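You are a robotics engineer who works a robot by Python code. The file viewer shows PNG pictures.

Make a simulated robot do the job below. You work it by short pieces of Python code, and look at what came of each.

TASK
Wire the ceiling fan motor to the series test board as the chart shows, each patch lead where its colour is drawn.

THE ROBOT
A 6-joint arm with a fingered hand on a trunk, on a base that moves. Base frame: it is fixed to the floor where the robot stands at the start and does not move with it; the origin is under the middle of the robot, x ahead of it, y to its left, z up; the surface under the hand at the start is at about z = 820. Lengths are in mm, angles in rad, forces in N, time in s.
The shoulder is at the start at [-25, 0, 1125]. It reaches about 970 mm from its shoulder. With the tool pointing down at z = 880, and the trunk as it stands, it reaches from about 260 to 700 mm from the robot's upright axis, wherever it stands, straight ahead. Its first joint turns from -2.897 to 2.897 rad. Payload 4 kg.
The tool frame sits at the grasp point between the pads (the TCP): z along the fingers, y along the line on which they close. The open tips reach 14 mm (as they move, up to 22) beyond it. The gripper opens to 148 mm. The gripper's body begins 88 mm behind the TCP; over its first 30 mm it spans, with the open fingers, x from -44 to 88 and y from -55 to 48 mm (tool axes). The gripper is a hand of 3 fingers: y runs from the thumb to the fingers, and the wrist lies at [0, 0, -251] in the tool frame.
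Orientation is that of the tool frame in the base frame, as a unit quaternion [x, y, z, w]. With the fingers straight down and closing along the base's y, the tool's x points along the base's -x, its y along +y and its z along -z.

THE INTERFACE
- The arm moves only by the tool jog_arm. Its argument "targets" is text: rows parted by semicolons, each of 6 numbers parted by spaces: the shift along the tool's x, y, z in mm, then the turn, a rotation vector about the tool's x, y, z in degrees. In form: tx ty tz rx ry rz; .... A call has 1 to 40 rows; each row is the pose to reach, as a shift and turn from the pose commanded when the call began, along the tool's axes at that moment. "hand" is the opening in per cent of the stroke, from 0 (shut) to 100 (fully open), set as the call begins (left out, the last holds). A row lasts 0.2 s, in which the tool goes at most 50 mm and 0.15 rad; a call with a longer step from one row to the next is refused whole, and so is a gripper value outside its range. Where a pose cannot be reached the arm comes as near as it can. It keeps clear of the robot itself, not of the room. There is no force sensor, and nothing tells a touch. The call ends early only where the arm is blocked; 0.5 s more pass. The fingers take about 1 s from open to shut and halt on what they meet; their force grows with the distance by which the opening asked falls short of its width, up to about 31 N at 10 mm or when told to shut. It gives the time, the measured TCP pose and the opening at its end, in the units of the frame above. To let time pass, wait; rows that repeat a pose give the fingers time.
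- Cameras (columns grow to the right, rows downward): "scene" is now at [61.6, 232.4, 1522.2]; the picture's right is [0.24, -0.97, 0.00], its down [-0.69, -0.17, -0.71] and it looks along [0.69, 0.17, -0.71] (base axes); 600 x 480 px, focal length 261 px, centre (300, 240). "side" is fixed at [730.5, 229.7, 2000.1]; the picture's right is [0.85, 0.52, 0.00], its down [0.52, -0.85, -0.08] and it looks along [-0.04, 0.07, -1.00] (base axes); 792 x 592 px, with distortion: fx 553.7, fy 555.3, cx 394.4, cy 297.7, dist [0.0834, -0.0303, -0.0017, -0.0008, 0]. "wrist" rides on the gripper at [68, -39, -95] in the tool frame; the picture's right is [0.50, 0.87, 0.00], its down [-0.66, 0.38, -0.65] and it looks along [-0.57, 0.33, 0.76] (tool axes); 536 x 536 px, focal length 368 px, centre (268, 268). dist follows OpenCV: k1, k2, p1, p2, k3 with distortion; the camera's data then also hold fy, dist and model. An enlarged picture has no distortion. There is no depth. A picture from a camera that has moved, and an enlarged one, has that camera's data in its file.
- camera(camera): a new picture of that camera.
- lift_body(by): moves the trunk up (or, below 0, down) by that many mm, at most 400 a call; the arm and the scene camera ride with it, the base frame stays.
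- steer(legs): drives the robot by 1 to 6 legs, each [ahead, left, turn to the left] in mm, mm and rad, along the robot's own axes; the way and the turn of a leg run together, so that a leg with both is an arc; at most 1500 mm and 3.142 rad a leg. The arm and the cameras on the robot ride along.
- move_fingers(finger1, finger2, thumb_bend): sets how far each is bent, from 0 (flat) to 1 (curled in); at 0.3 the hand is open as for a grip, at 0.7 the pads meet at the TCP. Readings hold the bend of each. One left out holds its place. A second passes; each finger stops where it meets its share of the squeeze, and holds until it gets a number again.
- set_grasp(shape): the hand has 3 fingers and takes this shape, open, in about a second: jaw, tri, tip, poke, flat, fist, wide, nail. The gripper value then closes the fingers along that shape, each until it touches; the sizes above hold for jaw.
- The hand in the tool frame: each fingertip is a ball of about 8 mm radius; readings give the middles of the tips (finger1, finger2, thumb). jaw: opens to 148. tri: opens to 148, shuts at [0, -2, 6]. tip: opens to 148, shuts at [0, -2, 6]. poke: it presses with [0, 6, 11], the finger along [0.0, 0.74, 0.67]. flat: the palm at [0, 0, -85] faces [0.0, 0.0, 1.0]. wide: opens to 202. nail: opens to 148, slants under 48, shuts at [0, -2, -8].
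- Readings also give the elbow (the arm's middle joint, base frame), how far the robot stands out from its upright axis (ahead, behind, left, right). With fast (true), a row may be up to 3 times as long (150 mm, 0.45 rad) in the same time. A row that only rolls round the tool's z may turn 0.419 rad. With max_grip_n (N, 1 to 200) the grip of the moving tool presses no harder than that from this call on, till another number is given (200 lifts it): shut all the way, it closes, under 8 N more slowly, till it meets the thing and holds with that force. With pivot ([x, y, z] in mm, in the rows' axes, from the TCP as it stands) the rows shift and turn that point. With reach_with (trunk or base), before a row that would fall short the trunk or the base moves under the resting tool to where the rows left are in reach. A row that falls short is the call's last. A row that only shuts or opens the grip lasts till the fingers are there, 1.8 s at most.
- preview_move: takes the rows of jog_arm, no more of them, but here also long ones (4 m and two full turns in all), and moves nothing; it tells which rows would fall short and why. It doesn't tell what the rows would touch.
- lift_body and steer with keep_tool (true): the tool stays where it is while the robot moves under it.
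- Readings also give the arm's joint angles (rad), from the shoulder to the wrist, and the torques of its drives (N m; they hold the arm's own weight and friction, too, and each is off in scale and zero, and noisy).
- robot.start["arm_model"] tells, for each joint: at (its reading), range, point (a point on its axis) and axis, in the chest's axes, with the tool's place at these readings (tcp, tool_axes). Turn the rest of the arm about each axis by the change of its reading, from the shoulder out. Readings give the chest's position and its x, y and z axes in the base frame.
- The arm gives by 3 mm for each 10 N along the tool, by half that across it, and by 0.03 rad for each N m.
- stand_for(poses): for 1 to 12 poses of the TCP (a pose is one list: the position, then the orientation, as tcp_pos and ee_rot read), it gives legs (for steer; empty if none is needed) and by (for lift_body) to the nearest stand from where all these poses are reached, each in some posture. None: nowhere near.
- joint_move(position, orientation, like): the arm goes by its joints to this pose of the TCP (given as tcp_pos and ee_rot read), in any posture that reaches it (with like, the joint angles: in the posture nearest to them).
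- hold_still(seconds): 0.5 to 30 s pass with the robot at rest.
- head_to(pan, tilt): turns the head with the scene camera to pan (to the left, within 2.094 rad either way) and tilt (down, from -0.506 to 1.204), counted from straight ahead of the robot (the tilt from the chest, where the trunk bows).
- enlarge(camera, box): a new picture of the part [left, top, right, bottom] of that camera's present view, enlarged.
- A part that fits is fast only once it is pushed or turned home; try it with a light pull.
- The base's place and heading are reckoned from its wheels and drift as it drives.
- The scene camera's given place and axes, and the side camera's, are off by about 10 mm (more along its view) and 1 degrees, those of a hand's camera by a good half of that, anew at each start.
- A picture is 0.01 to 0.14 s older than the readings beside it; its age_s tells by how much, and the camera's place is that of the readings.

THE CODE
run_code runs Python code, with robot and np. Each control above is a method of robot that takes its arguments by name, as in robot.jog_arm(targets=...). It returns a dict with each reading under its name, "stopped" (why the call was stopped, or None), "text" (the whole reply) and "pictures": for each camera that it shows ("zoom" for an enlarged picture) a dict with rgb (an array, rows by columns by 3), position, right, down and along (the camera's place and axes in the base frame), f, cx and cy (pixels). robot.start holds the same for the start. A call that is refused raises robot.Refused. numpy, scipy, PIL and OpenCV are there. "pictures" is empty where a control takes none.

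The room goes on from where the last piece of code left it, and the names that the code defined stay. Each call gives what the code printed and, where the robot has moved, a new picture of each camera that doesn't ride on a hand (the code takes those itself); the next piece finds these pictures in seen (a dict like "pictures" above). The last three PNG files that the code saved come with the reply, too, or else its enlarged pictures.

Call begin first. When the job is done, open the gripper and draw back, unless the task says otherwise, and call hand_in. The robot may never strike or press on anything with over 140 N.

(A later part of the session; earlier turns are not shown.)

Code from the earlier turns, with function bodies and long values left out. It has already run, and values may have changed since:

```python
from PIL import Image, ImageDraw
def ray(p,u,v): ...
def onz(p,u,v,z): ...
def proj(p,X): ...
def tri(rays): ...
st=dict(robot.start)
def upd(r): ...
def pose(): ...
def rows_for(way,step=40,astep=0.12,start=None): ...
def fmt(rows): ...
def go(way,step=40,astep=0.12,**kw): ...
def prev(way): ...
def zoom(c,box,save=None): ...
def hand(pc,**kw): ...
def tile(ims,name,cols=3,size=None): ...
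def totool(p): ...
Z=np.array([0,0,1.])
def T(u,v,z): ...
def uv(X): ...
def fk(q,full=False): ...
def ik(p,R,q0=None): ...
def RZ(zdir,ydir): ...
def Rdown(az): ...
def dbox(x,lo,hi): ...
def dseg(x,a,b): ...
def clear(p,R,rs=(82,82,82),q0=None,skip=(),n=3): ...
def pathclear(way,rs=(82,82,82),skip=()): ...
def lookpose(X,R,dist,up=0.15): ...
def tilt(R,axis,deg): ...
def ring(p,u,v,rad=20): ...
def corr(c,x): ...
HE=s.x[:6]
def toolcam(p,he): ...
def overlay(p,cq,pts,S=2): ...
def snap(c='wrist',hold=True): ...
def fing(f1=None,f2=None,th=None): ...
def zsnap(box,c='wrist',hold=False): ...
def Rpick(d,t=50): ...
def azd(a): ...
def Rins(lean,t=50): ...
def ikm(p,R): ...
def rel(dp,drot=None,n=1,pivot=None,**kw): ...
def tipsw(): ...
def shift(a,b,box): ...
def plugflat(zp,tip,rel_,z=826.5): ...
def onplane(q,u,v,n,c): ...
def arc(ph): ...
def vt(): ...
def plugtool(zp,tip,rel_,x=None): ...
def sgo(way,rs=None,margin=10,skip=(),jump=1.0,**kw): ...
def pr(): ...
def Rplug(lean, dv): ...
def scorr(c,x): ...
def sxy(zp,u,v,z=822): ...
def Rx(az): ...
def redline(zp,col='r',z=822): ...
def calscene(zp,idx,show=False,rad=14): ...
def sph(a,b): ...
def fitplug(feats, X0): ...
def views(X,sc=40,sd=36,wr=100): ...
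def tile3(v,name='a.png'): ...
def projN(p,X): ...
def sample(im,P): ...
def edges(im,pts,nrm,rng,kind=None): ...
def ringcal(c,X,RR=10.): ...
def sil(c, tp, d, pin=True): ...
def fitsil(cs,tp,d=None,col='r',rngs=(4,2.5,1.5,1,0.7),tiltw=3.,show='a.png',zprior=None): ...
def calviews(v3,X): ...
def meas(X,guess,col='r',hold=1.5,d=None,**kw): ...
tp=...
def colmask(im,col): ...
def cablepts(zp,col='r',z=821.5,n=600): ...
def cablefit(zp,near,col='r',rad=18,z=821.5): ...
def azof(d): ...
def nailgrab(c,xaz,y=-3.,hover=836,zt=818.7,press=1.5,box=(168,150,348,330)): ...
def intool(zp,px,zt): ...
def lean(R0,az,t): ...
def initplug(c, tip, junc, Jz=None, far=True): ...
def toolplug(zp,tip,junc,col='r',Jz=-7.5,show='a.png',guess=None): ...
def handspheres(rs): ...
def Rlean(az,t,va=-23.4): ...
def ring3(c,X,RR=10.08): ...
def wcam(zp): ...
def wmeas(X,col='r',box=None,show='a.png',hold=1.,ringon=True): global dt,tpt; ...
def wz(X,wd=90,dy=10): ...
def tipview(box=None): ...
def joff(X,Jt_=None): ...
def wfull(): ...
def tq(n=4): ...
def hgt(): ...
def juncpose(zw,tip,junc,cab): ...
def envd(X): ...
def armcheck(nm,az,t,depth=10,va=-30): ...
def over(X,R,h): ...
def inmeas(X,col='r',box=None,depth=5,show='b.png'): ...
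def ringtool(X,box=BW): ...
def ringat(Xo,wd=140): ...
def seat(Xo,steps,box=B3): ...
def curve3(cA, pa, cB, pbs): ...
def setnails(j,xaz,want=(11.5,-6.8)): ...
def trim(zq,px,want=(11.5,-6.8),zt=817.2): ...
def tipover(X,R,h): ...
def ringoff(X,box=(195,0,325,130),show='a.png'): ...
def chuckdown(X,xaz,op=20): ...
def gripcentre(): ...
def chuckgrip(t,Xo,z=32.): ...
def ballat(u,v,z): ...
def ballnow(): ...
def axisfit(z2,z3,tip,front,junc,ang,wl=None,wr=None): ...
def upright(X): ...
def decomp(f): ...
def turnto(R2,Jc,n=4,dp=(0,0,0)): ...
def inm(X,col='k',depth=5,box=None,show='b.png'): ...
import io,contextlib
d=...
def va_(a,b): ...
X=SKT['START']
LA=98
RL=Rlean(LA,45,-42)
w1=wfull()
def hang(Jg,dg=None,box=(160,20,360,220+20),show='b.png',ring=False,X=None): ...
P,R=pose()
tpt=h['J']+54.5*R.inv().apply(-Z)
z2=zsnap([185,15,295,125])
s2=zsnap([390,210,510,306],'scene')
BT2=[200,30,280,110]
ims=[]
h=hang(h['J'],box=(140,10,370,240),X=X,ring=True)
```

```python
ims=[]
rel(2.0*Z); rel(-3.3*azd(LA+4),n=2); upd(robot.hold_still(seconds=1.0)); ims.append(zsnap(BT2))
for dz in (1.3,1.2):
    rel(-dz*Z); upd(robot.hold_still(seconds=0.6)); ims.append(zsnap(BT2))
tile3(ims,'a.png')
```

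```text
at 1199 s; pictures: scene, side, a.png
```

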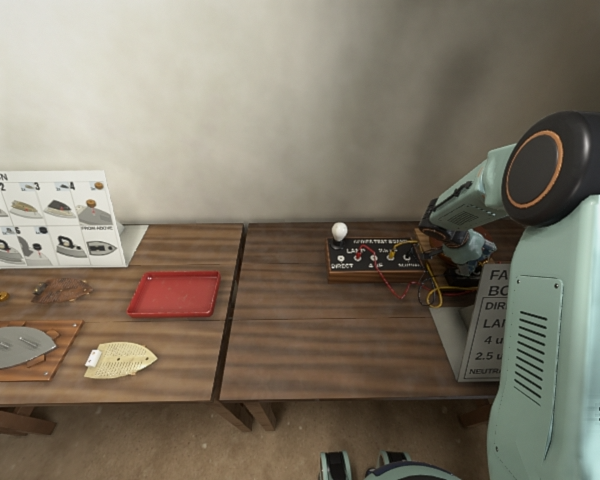

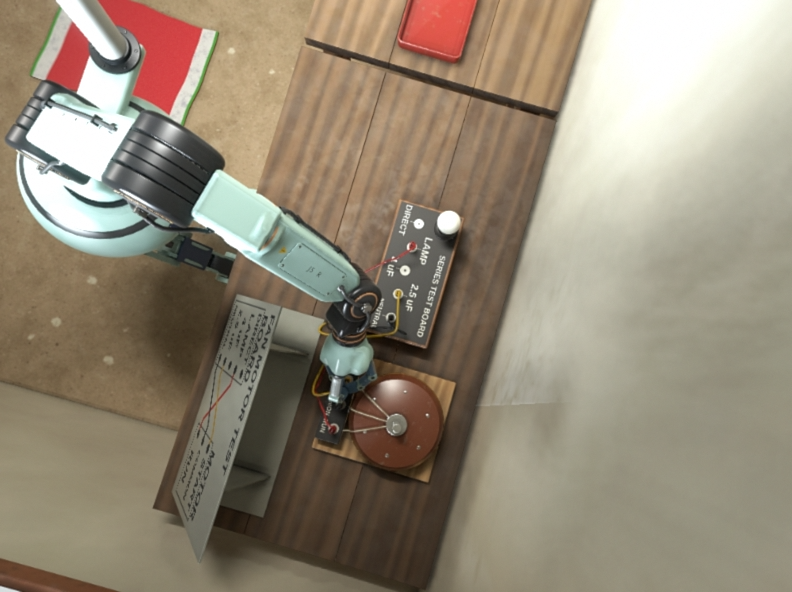

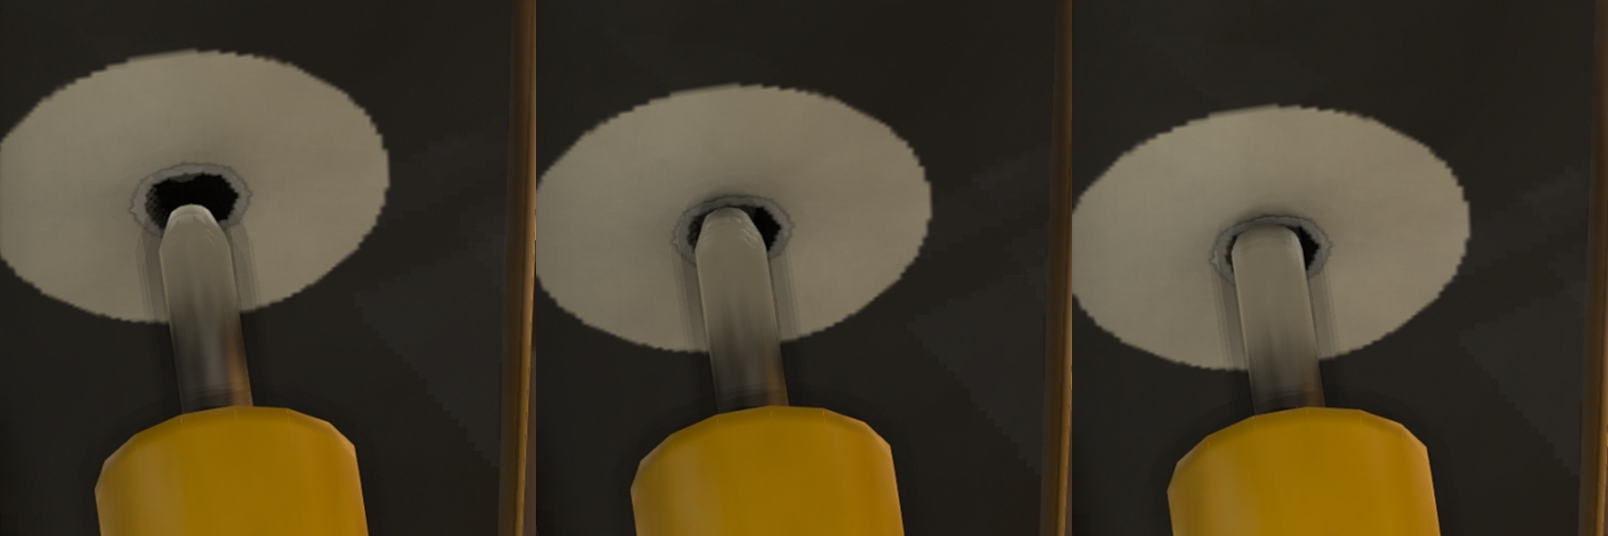

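```python
def inh(X,Jg,depth,box=(130,20,380,270),show='b.png'):
    zw=zsnap(list(box),hold=True); c=wcam(zw); P,R=pose(); C=np.array(c['position'])
    with contextlib.redirect_stdout(io.StringIO()):
        Xr=ring3(c,X)
        t0=Xr-Z*depth; j0=P+R.apply(Jg); d0=(t0-j0)/np.linalg.norm(t0-j0)
        tp,d=fitsil([c],t0,d0,col='y',tiltw=0.01,show=show,rngs=(3,2,1.5,1,.7,.5))
    best=None
    for k in np.linspace(0.9,1.1,201):
        t2=C+k*(tp-C); s=(Xr[2]-t2[2])/d[2]; m=t2+s*d; e=np.linalg.norm((m-Xr)[:2])
        if best is None or e<best[0]: best=(e,k,t2)
    e,k,t2=best; top=C+k*(tp-54*d-C); Jc=R.inv().apply(top-P)
    print('k',round(k,3),'e',round(e,2),'tip',uv(t2-Xr),'top',uv(top-Xr),'Jtool',Jc,'TCP-ring',uv(P-Xr),'clear',clear(P,R,(8,8,9),np.array(st['joint angles']),n=1)[2])
    return dict(e=t2-Xr,top=top-Xr,J=Jc,im=dict(rgb=np.array(Image.open(show).convert('RGB'))))
a=inh(X,h['J'],1.7); ims=[a['im']]
rel(-1.5*Z)
hand(0,max_grip_n=14)
a=inh(X,a['J'],3); ims.append(a['im'])
rel(-2*Z)
a=inh(X,a['J'],4); ims.append(a['im'])
tile3(ims,'a.png'); pr()
```

```text
k 0.971 e 0.1 tip [-0.1 -0.  -1.3] top [-0.1  0.4 51.1] Jtool [ 14.1 -10.3  -7.6] TCP-ring [  0.6 -17.4  58. ] clear [(19.8, 'dj', 'wire')]
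nail 0 w 0.8 [0.75, 0.75, 0.63] [[7.5, 2.6, -8.7], [-6.5, 5.1, -9.2], [-0.4, -8.2, -8.9]]
k 0.968 e 0.66 tip [-0.6 -0.  -0.8] top [-3.6  1.9 51.3] Jtool [ 12.4 -13.1 -10. ] TCP-ring [  0.6 -17.4  56.9] clear [(20.4, 'dj', 'wire')]
k 0.972 e 0.05 tip [-0.  -0.1 -0.8] top [-2.2  6.8 51.2] Jtool [ 15.  -12.7 -14.9] TCP-ring [  0.6 -17.4  54.4] clear [(17.9, 'dj', 'wire')]
[712.4 -89.  924.8] [[6.7, 2.9, -10.2], [-5.2, 4.8, -8.4], [-0.6, -6.0, -8.8]] [929.9 935.7 928.6] 0.0
at 1202 s; pictures: scene, side, b.png, a.png
```

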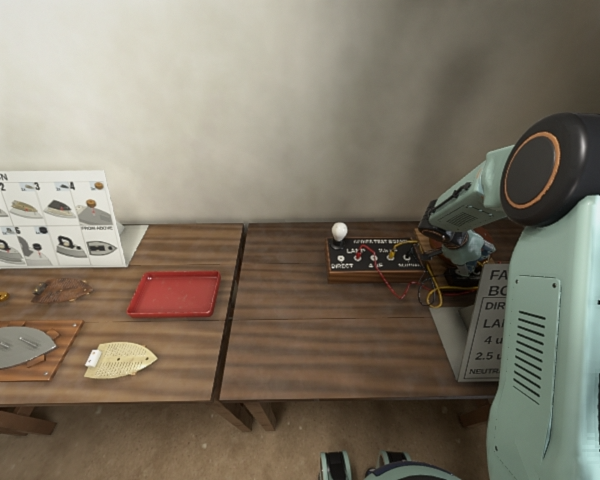

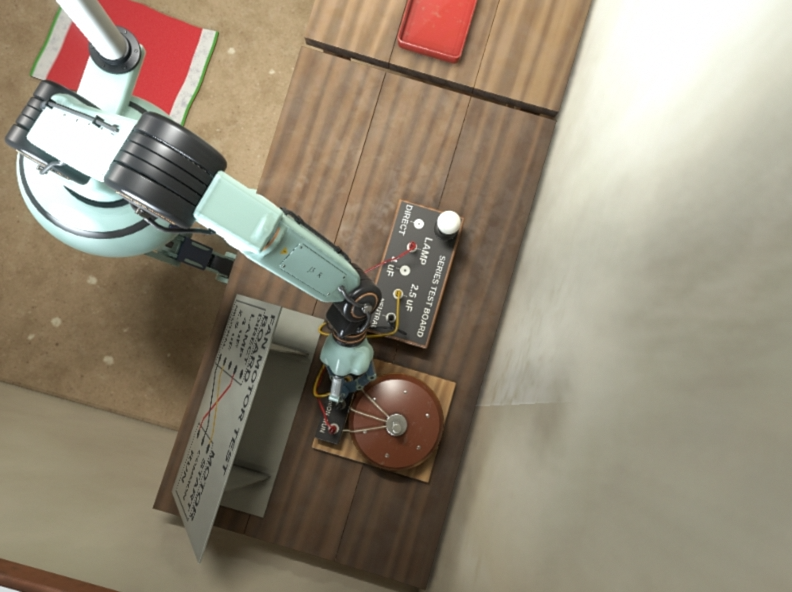

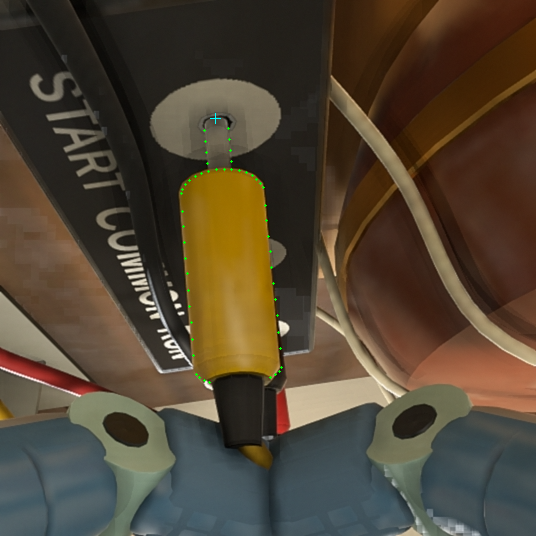

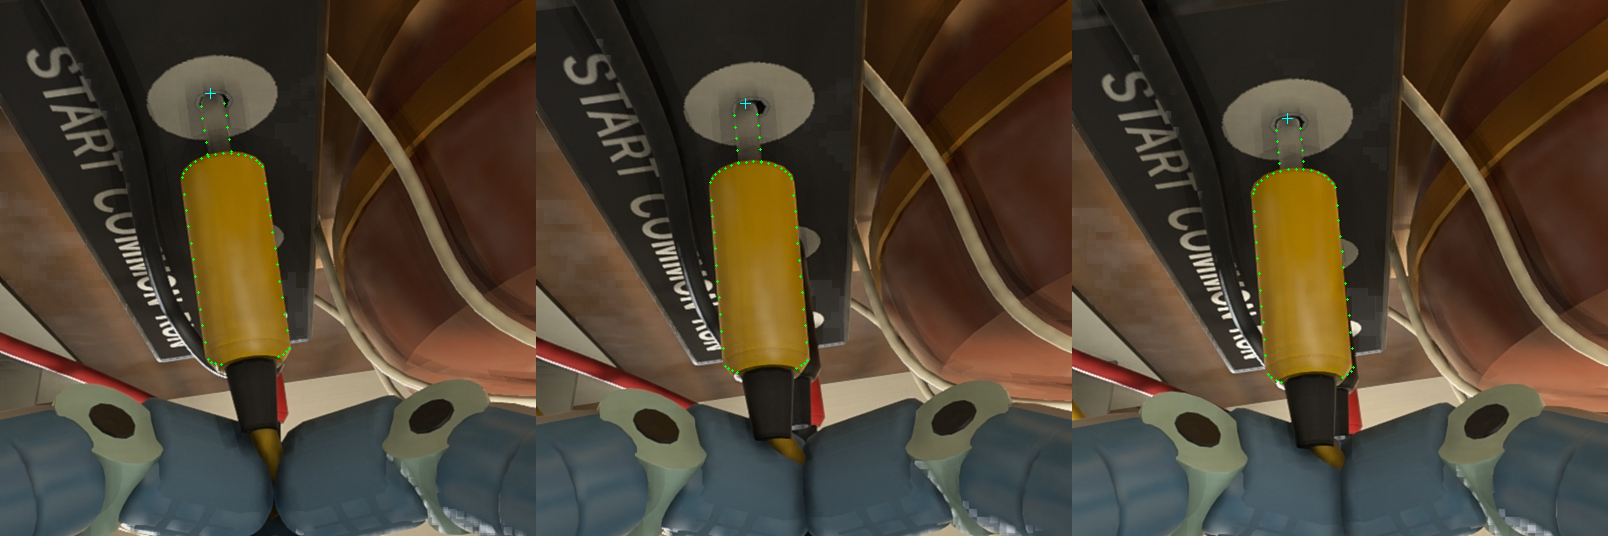

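```python
rel(12*Z,n=4)
upd(robot.hold_still(seconds=0.6)); w0=wfull()
r=sgo([(T(710,-80,985),RL),(T(705,-20,1030),Rlean(LA,40,-40))],step=10)
upd(robot.hold_still(seconds=0.3)); w1=wfull()
tile3([w0,w1],'a.png'); pr()
```

```text
check ((61.5, 'body', 'chart'), np.float64(0.0), np.float64(0.22), [0.1, 0.39, 0.0, 1.8, -0.93, 0.87, 1.1])
at [ 688.2  163.4 1027.8] err [ 1.8  1.5 -2.2] ang 0.015 w 0.0 q [0.094, 0.401, 0.0, 1.791, -0.932, 0.887, 1.114]
Traceback (most recent call last):
  File "code283", line 4, in <module>
    upd(robot.hold_still(seconds=0.3)); w1=wfull()
        ~~~~~~~~~~~~~~~~^^^^^^^^^^^^^
Refused: 0.3 is not a number from 0.5 to 30
at 1207 s; pictures: scene, side
```

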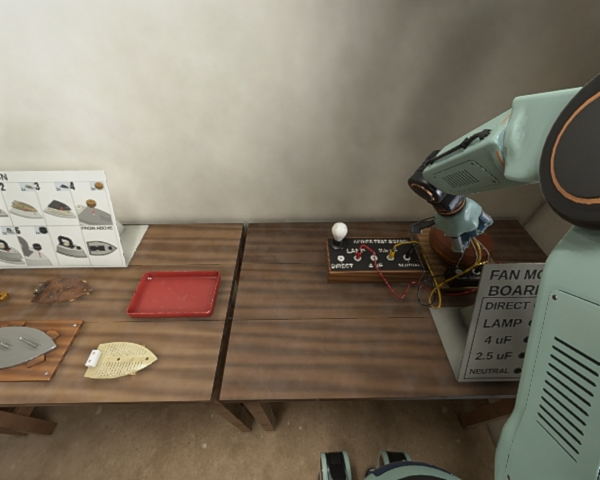

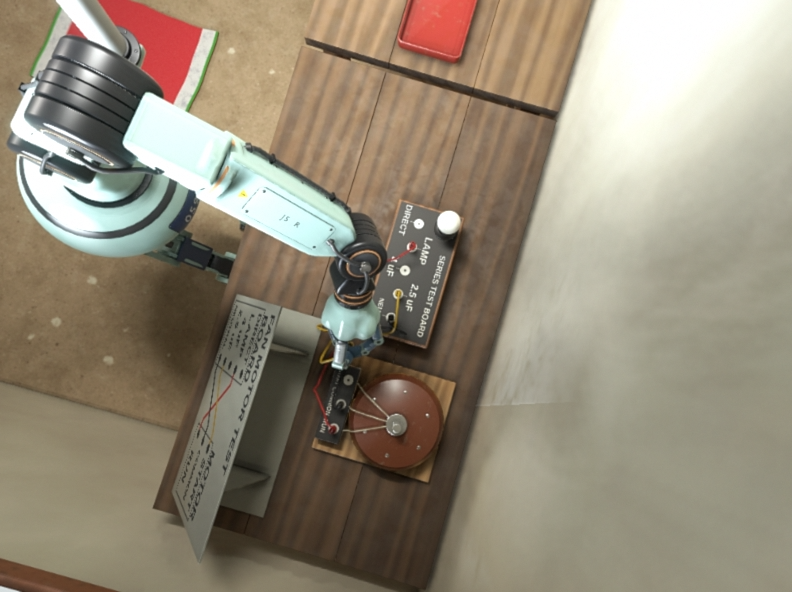

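```python
w1=wfull()
r=sgo([(T(680,60,1035),Rlean(LA,30,-38)),(T(635,150,1005),Rlean(100,15,-36)),(T(595,215,940),Rx(72)),(T(585,235,895),Rx(72))],step=14)
upd(robot.hold_still(seconds=1.0))
s2=zsnap([310,210,490,354],'scene')
tile3([w0,w1,wfull()],'a.png'); tile3([s2,zsnap([270,200,450,420],'side')],'b.png'); pr()
```

```text
check ((68.7, 'body', 'chart'), np.float64(0.0), np.float64(0.22), [-0.12, 0.36, 0.0, 2.18, -0.03, 0.47, 0.46])
at [501.6 375.3 895.8] err [-3.3 -2.2  0.8] ang 0.009 w 0.0 q [-0.113, 0.354, 0.0, 2.19, -0.016, 0.464, 0.431]
[581.2 233.5 896.1] [[6.7, 2.9, -10.2], [-5.2, 4.8, -8.4], [-0.6, -6.0, -8.8]] [906.3 904.4 904.9] 0.0
at 1214 s; pictures: scene, side, a.png, b.png
```

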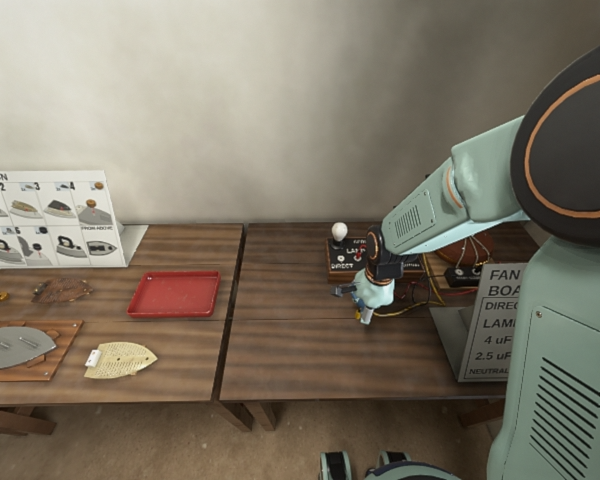

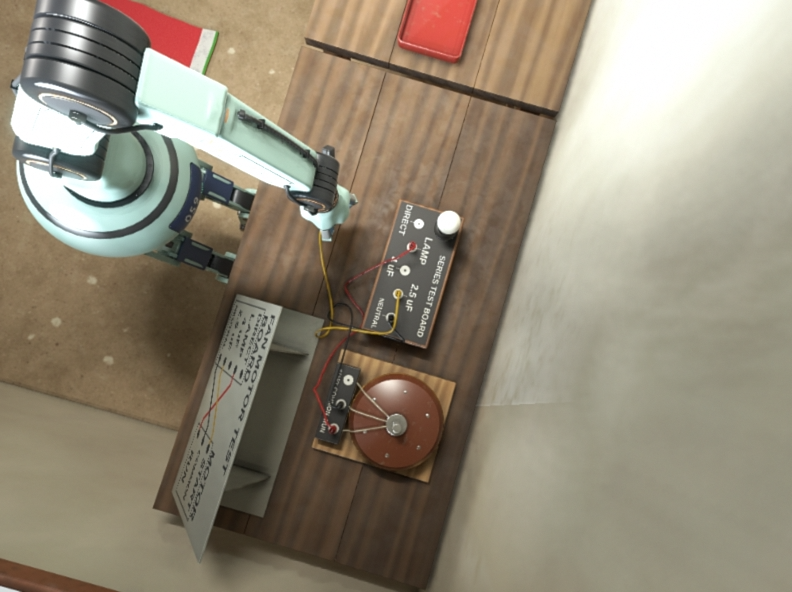

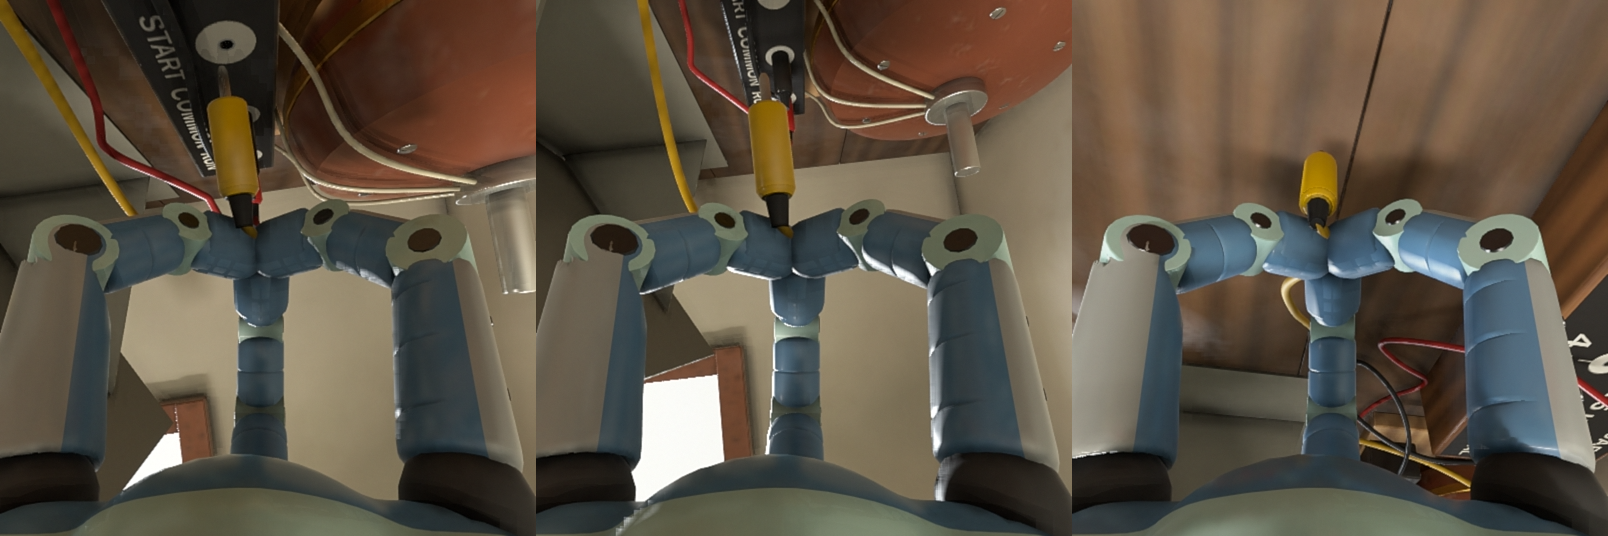

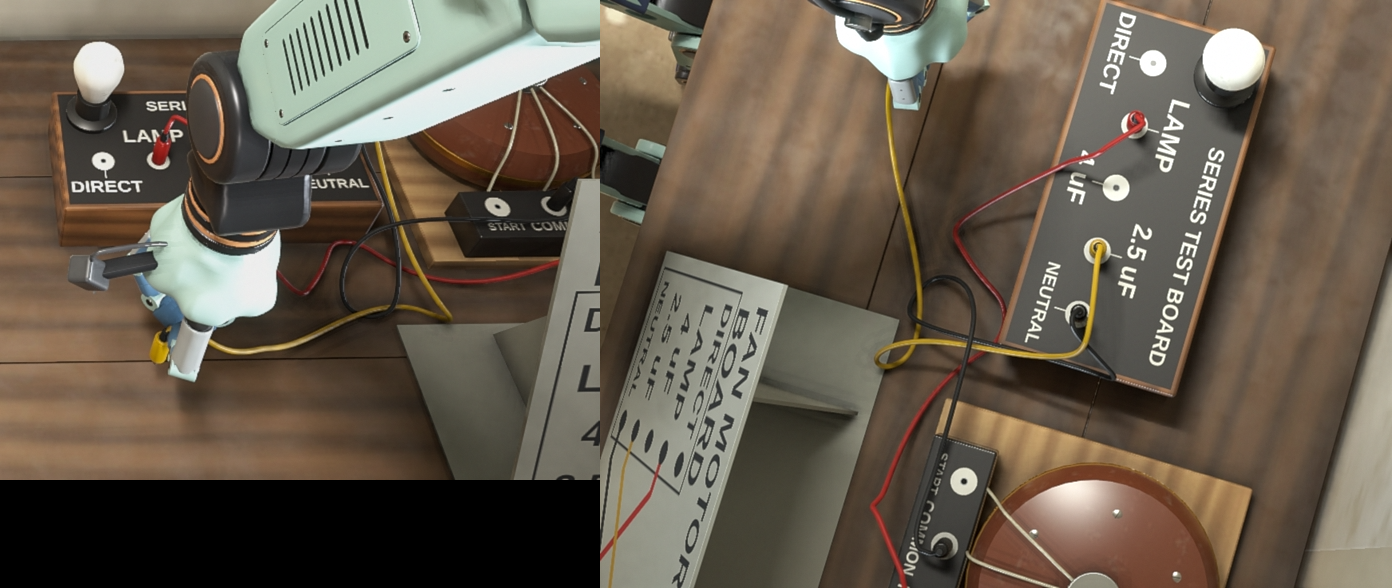

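```python
P,R=pose(); R=Rx(72); Jl=np.array([15,-12.5,-13.5])
Jw=P+R.apply(Jl); tipw=np.r_[Jw[:2],820.5]+azd(115)*10; print(uv(tipw))
way=[(tipw+Z*58-R.apply(Jl),R)]
for el in (88,75,60,45,32,22,15):
    Jn=tipw-azd(118)*(54.5*np.cos(np.radians(el))+2)+Z*54.5*np.sin(np.radians(el))
    way.append((Jn-R.apply(Jl),R))
print(uv(way[-1][0]))
r=sgo(way,step=6,margin=0)
upd(robot.hold_still(seconds=0.5)); ims=[wfull()]
hand(15,max_grip_n=200)
rel([0,0,18],n=3)
zq=zsnap([148,90,368,310],hold=True)
tile3(ims+[wfull(),zq],'a.png'); pr()
```

```text
[569.7 260.7 820.5]
[602.6 194.4 821.1]
check ((2.1, 'dj', 'table'), np.float64(0.0), np.float64(0.08), [-0.01, 0.57, 0.0, 2.12, -0.01, 0.32, 0.33])
at [533.  344.6 822.5] err [0.6 1.9 1.4] ang 0.003 w 0.0 q [-0.017, 0.564, 0.0, 2.117, -0.009, 0.328, 0.332]
nail 15 w 22.8 [0.69, 0.69, 0.57] [[16.7, 10.0, -8.1], [-16.6, 10.3, -7.7], [-0.2, -19.7, -8.8]]
[602.8 194.7 841. ] [[16.7, 10.0, -8.1], [-16.6, 10.3, -7.7], [0.1, -18.5, -8.2]] [849.1 848.7 849.2] 23.3
at 1222 s; pictures: scene, side, a.png
```

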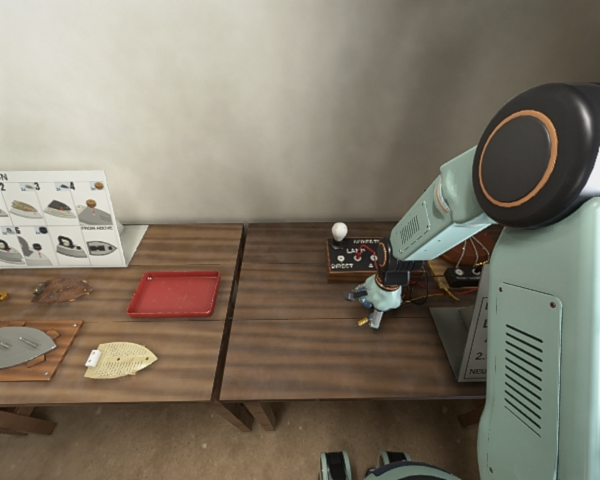

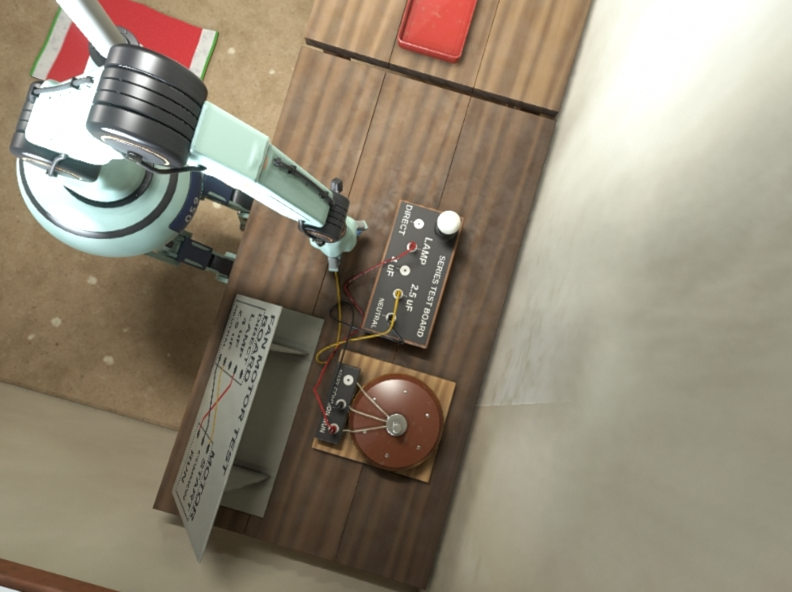

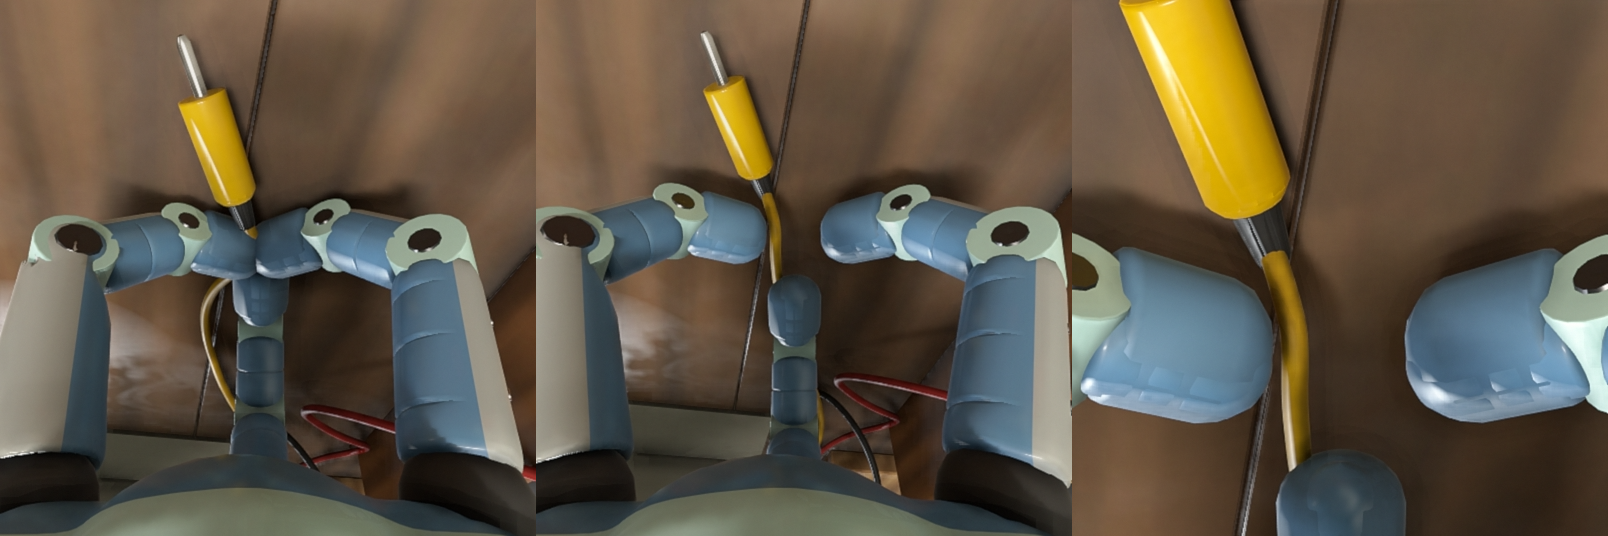

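```python
cA=wcam(zq); zA=zq
P,R=pose()
j0=onz(corr(zq,HE),198,254,825)
print(uv(j0))
r=sgo([(P+Z*25,R),(np.r_[j0[:2],866]-Rx(125).apply([16,-9,0]),Rx(125))],step=15)
zq=zsnap([148,70,368,290],hold=True); cB=wcam(zq)
tile3([zA,zq,wfull()],'a.png'); pr()
```

```text
[591.9 206.1 825. ]
check ((40.1, 'kn', 'board'), np.float64(0.0), np.float64(0.23), [-0.02, 0.46, 0.0, 2.11, -0.01, 0.44, -0.59])
at [537.3 348.2 864.5] err [ 0.2  0.2 -1.5] ang 0.006 w 23.3 q [-0.028, 0.464, 0.0, 2.11, -0.021, 0.431, -0.567]
[608.8 198.4 864.5] [[16.7, 10.0, -8.1], [-16.6, 10.3, -7.7], [0.1, -18.5, -8.2]] [872.5 872.3 872.7] 23.3
at 1226 s; pictures: scene, side, a.png
```

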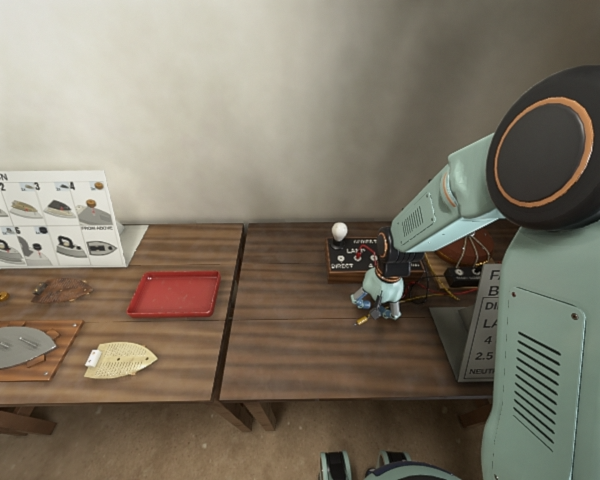

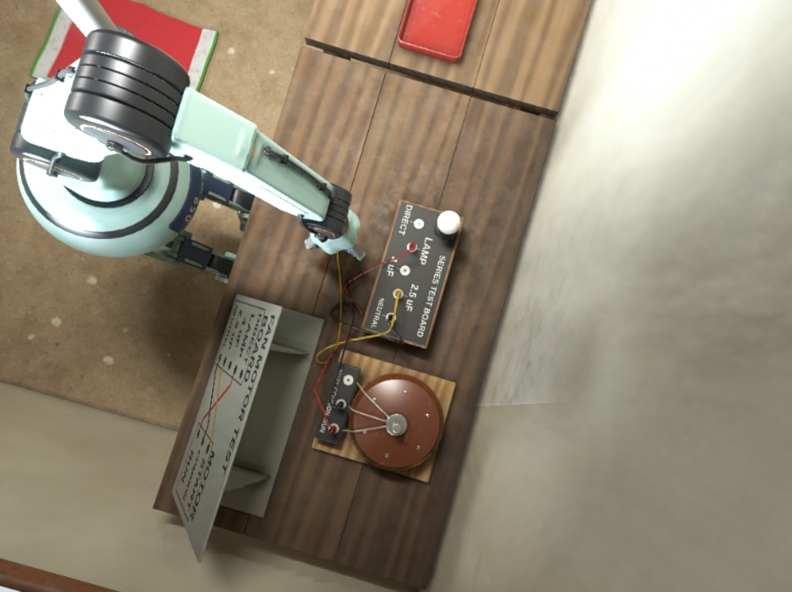

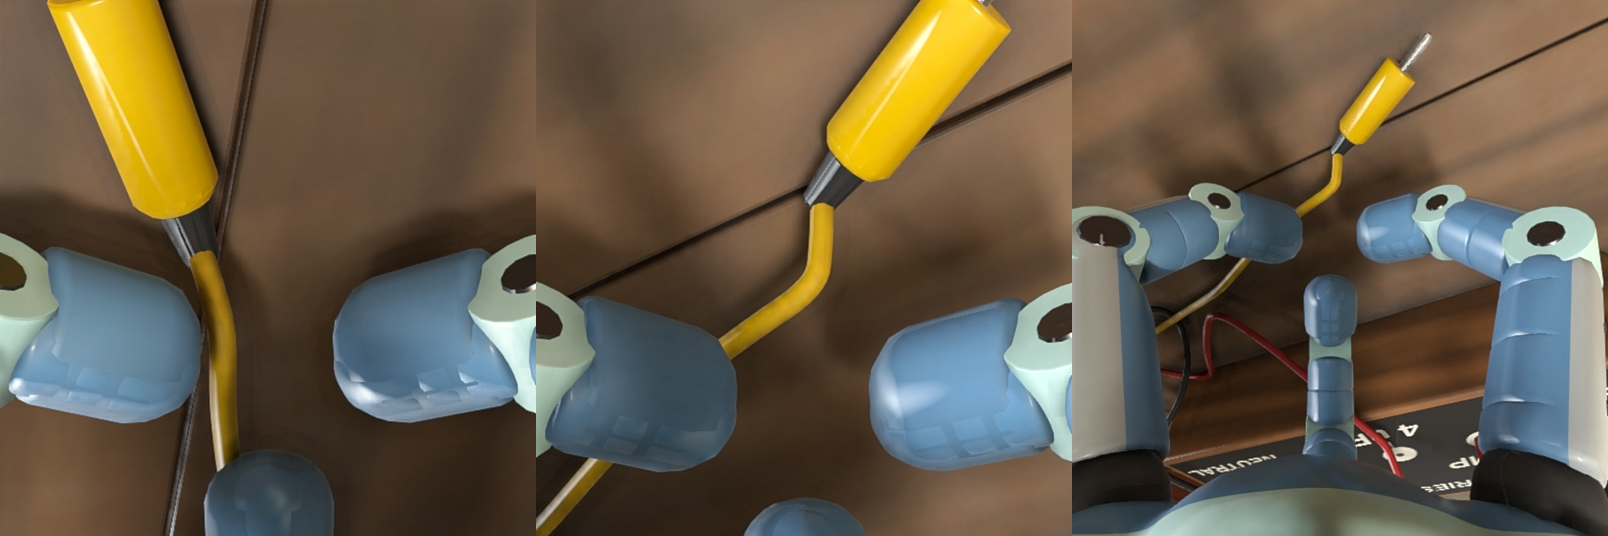

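```python
pas=[(202,256),(212,285),(221,315),(225,345),(223,385),(224,420),(228,460)]
for pb in [(286,208),(285,235),(283,262),(275,288),(250,308),(225,324),(195,346),(60,472),(20,515)]:
    p=curve3(cB,pb,cA,pas); print(pb,uv(p))
o1,d1=ray(cA,200,255);o2,d2=ray(cB,284,203); print('junc',uv(tri([(o1,d1),(o2,d2)])[0]))
w=wfull(); cw=corr(w,HE); print('tip',uv(onz(cw,357,35,826)))
```

```text
(286, 208) [590.3 210.1 835.5]
(285, 235) [592.2 209.1 840.6]
(283, 262) [593.8 208.  845.6]
(275, 288) [594.9 206.2 850.4]
(250, 308) [595.4 201.7 852.1]
(225, 324) [596.3 197.  852.1]
(195, 346) [597.7 191.1 852.3]
(60, 472) [604.  167.9 847.8]
(20, 515) [602.7 167.8 855.1]
junc [589.9 210.  834.5]
tip [571.3 252.6 826. ]
at 1226 s; pictures: none, as the robot has not moved
```

```python
P,R=pose()
r=sgo([(P+Z*50,R),(T(600,330,960),Rx(90))],step=25)
upd(robot.hold_still(seconds=0.5))
s2=zsnap([340,270,450,358],'scene')
s3=zsnap([290,220,410,380],'side')
tile3([s2,s3],'a.png'); tile3([wfull()],'b.png')
```

```text
check ((68.6, 'mid', 'board'), np.float64(0.0), np.float64(0.33), [-0.34, 0.29, 0.0, 2.03, -0.07, 0.7, 0.39])
at [495.4 474.1 960.4] err [0.4 0.9 0.4] ang 0.002 w 23.3 q [-0.342, 0.291, 0.0, 2.028, -0.066, 0.7, 0.387]
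at 1229 s; pictures: scene, side, a.png, b.png
```

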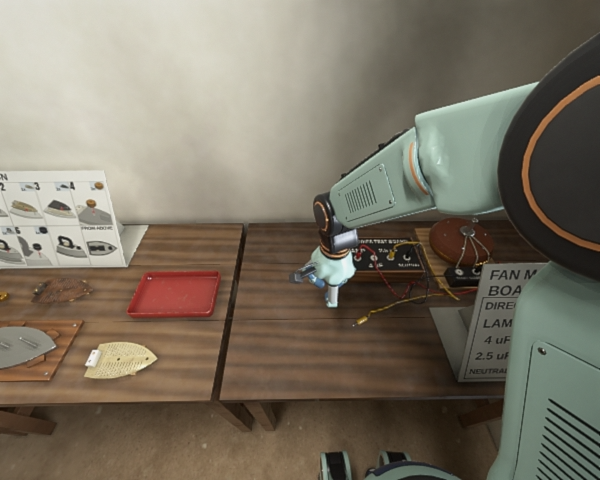

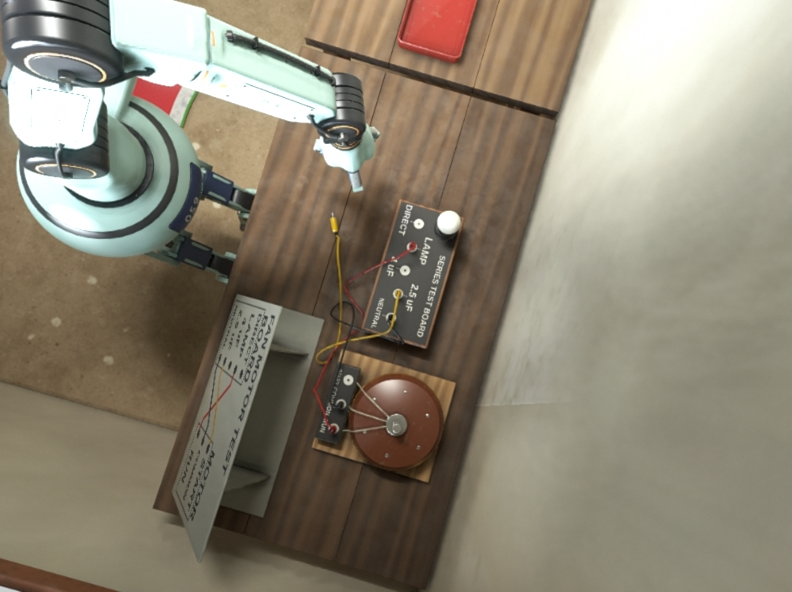

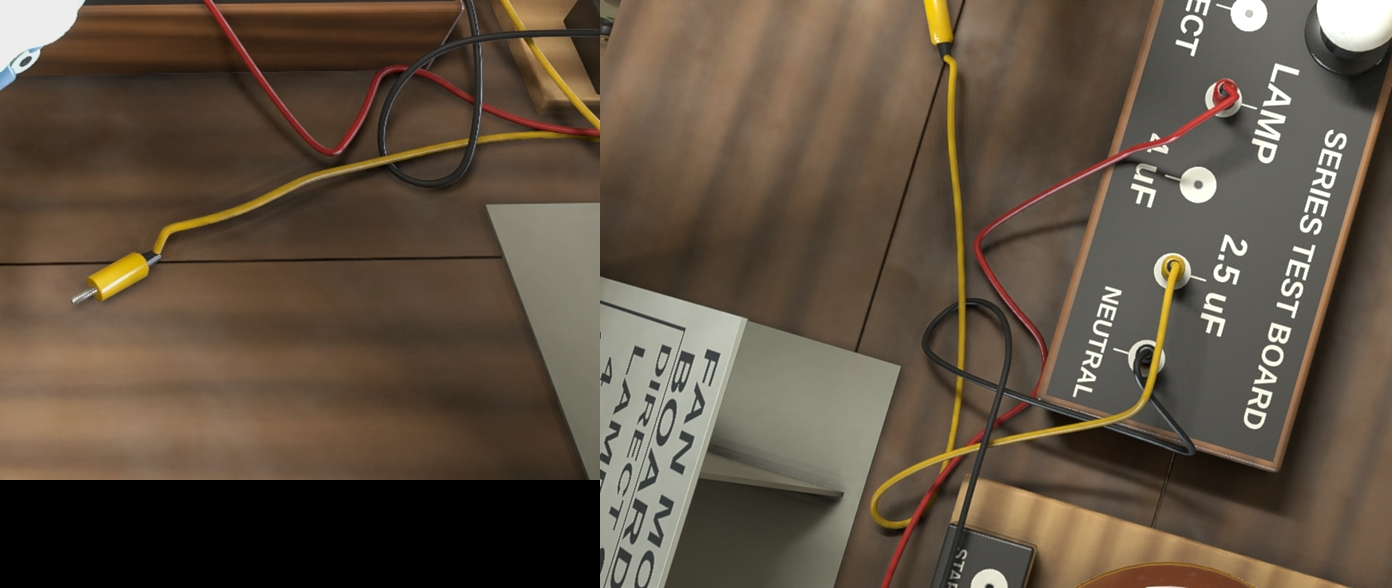

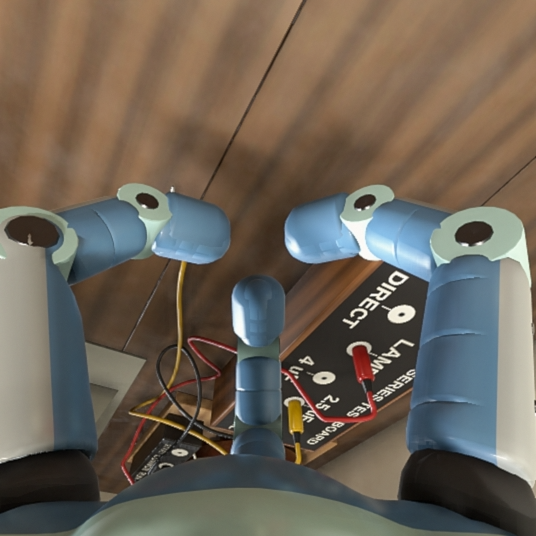

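```python
def raysph(c,px,C0,Ln):
    o,d=ray(c,*px); d=d/np.linalg.norm(d); b=(C0-o)@d; h2=Ln**2-(np.linalg.norm(C0-o)**2-b*b)
    return o+d*(b-np.sqrt(max(h2,0))), h2
for nm,c,jp,kp in (('A',cA,(199,254),(225,345)),('B',cB,(284,203),(279,283))):
    J=onz(c,*jp,826.4); K,h2=raysph(c,kp,J,15.5)
    print(nm,uv(J),uv(K),round(h2,1),'az',round(azof(K-J)),'el',round(np.degrees(np.arcsin((K-J)[2]/15.5))))
print(uv(np.array(cA['position'])),uv(np.array(cB['position'])))
print(uv(np.array(corr(zA,HE)['position'])),uv(np.array(corr(zq,HE)['position'])))
```

```text
A [589.9 205.3 826.4] [595.6 198.5 839.1] 34.9 az -50 el 55
B [593.2 208.4 826.4] [599.6 204.5 840. ] 67.1 az -31 el 61
[587.5 276.8 947. ] [534.  236.5 970.2]
[589.8 277.2 945.6] [536.3 235.1 970.4]
at 1229 s; pictures: none, as the robot has not moved
```

```python
upd(robot.set_grasp(shape='tip')); hand(25,max_grip_n=200)
R=Rx(112); J=T(592.5,207,826.4)
p=J-R.apply([3.2,-1.9,0])
r=sgo([(np.r_[p[:2],930],R),(np.r_[p[:2],868],R)],step=25)
zq=zsnap([148,70,368,290],hold=True); w=wfull()
tile3([w,zq],'a.png'); pr()
```

```text
tip 25 w 37.0 [0.61, 0.61, 0.6] [[22.3, 13.1, 5.4], [-21.6, 11.6, 5.0], [0.2, -26.4, 6.2]]
check ((34.0, 'tip', 'table'), np.float64(0.0), np.float64(0.25), [-0.04, 0.44, 0.0, 2.15, -0.01, 0.42, -0.34])
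at [522.7 348.8 867.7] err [-0.1 -2.1 -0.3] ang 0.008 w 37.6 q [-0.037, 0.442, 0.0, 2.149, -0.003, 0.424, -0.349]
[594.8 202.7 868.1] [[22.8, 13.4, 5.9], [-22.7, 13.6, 5.6], [0.2, -26.4, 6.2]] [862.3 862.3 861.9] 37.6
at 1235 s; pictures: scene, side, a.png
```

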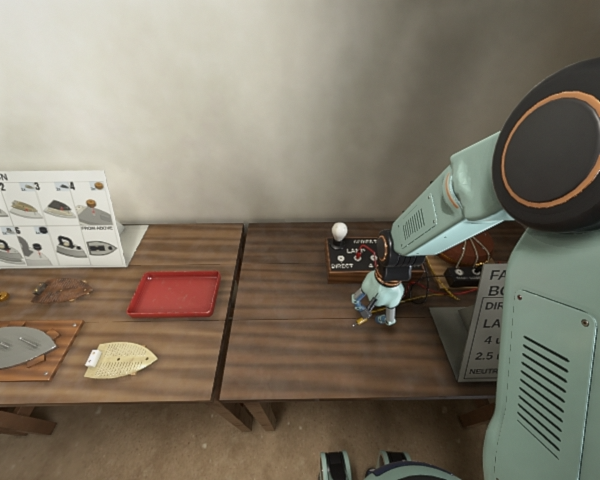

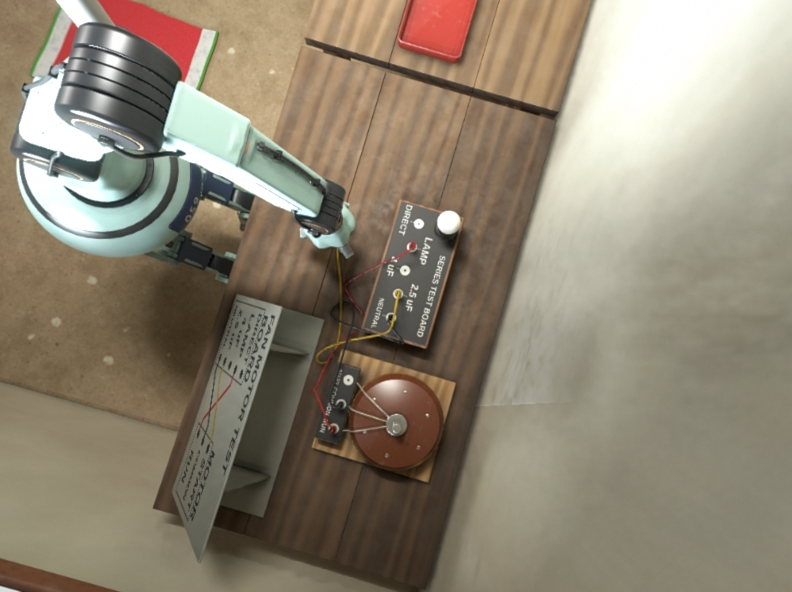

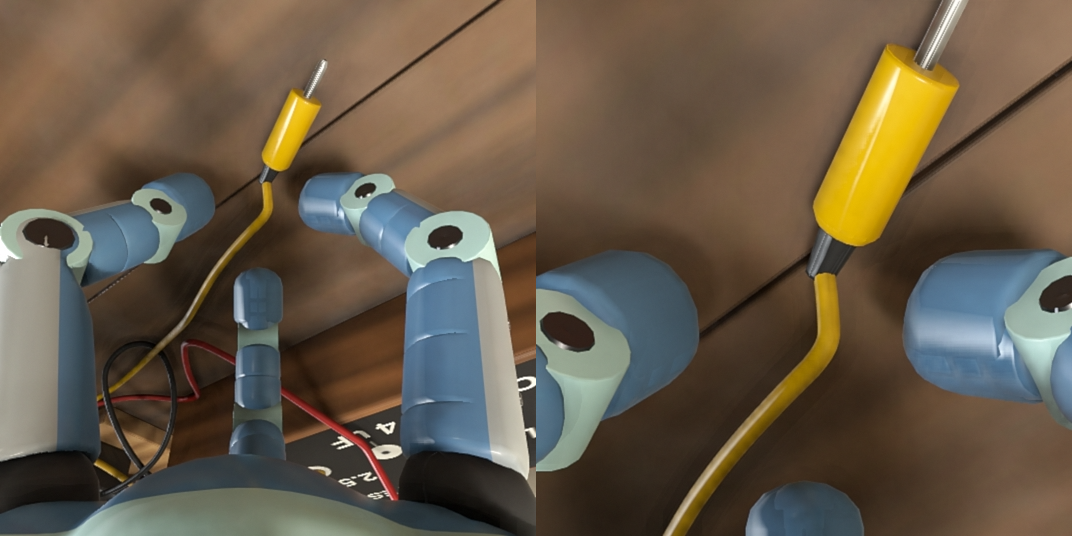

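```python
P,R=pose(); c=wcam(zq); cw=wcam(w)
J=onz(c,287,273,826.4); tipw=onz(cw,325,60,826.4)
K,h2=raysph(c,(290,352),J,15.5)
tl=lambda x:R.inv().apply(x-P)
print('len',np.linalg.norm(J-tipw),'J',tl(J),'K',tl(K),'tip',tl(tipw),'el',np.degrees(np.arcsin((K-J)[2]/15.5)))
for px in [(250,395),(205,445),(160,500)]: print(tl(onz(c,*px,K[2])))
tp,d=fitsil([c],tipw,(tipw-J)/np.linalg.norm(tipw-J),col='y',tiltw=0.01,show='b.png')
print(uv(tp),uv(tp-54*d),tl(tp-54*d))
```

```text
Traceback (most recent call last):
  File "code291", line 1, in <module>
    P,R=pose(); c=wcam(zq); cw=wcam(w)
                               ~~~~^^^
  File "code91", line 11, in wcam
    c=toolcam(zp,HE); c['position']=zp['P']+zp['R'].apply(c['position'])
                                    ~~^^^^^
KeyError: 'P'
at 1235 s; pictures: none, as the robot has not moved
```

```python
P,R=pose(); c=wcam(zq); w=zsnap([0,0,536,536]); cw=wcam(w)
J=onz(c,287,273,826.4); tipw=onz(cw,325,60,826.4)
K,h2=raysph(c,(290,352),J,15.5)
tl=lambda x:R.inv().apply(x-P)
print('len',np.linalg.norm(J-tipw),'J',tl(J),'K',tl(K),'tip',tl(tipw),'el',np.degrees(np.arcsin((K-J)[2]/15.5)))
for px in [(250,395),(205,445),(160,500)]: print(tl(onz(c,*px,K[2])))
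z3=zsnap([200,40,360,200]); c3=wcam(z3)
tp,d=fitsil([c3],tipw,(tipw-J)/np.linalg.norm(tipw-J),col='y',tiltw=0.01,show='b.png')
print(uv(tp),uv(tp-54*d),tl(tp-54*d))
```

```text
len 52.719344747519855 J [ 4.6  1.  41.7] K [-2.6  5.7 28.8] tip [57.  -4.8 42.1] el 55.88659841643976
[-14.4   4.   28.8]
[-29.1   2.1  28.7]
[-46.5   0.5  28.6]
tilt u,v [-27.2  62.8] n [48] med 0.09
[569.1 253.8 826.3] [593.7 205.8 827.4] [ 3.   0.2 40.8]
at 1235 s; pictures: b.png
```

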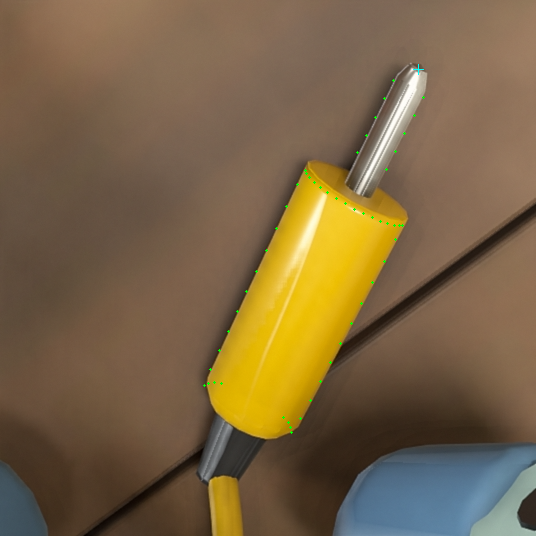

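```python
rel(R.apply([0.6,3.2,0])-Z*(P[2]-848),n=4)
i1=zsnap([168,110,348,290],hold=True)
P,R=pose()
rel([0,0,839.3-P[2]],n=3)
zq=zsnap([168,110,348,290],hold=True)
P,R=pose(); c=wcam(zq)
im=Image.fromarray(zq['rgb']); dr=ImageDraw.Draw(im)
for q in ([3.6,-2.3,P[2]-826.4],[0,0,6],[-3.5,2.3,P[2]-839.3]):
    u_,v_=projN(c,[P+R.apply(q)])[0]; dr.line([u_-5,v_,u_+5,v_],fill=(0,255,0)); dr.line([u_,v_-5,u_,v_+5],fill=(0,255,0))
tile3([i1,dict(rgb=np.array(im)),wfull()],'a.png'); pr()
```

```text
[597.9 204.6 839.6] [[22.8, 13.4, 5.9], [-22.7, 13.6, 5.6], [0.2, -26.4, 6.2]] [833.8 833.8 833.4] 37.6
at 1238 s; pictures: scene, side, a.png
```

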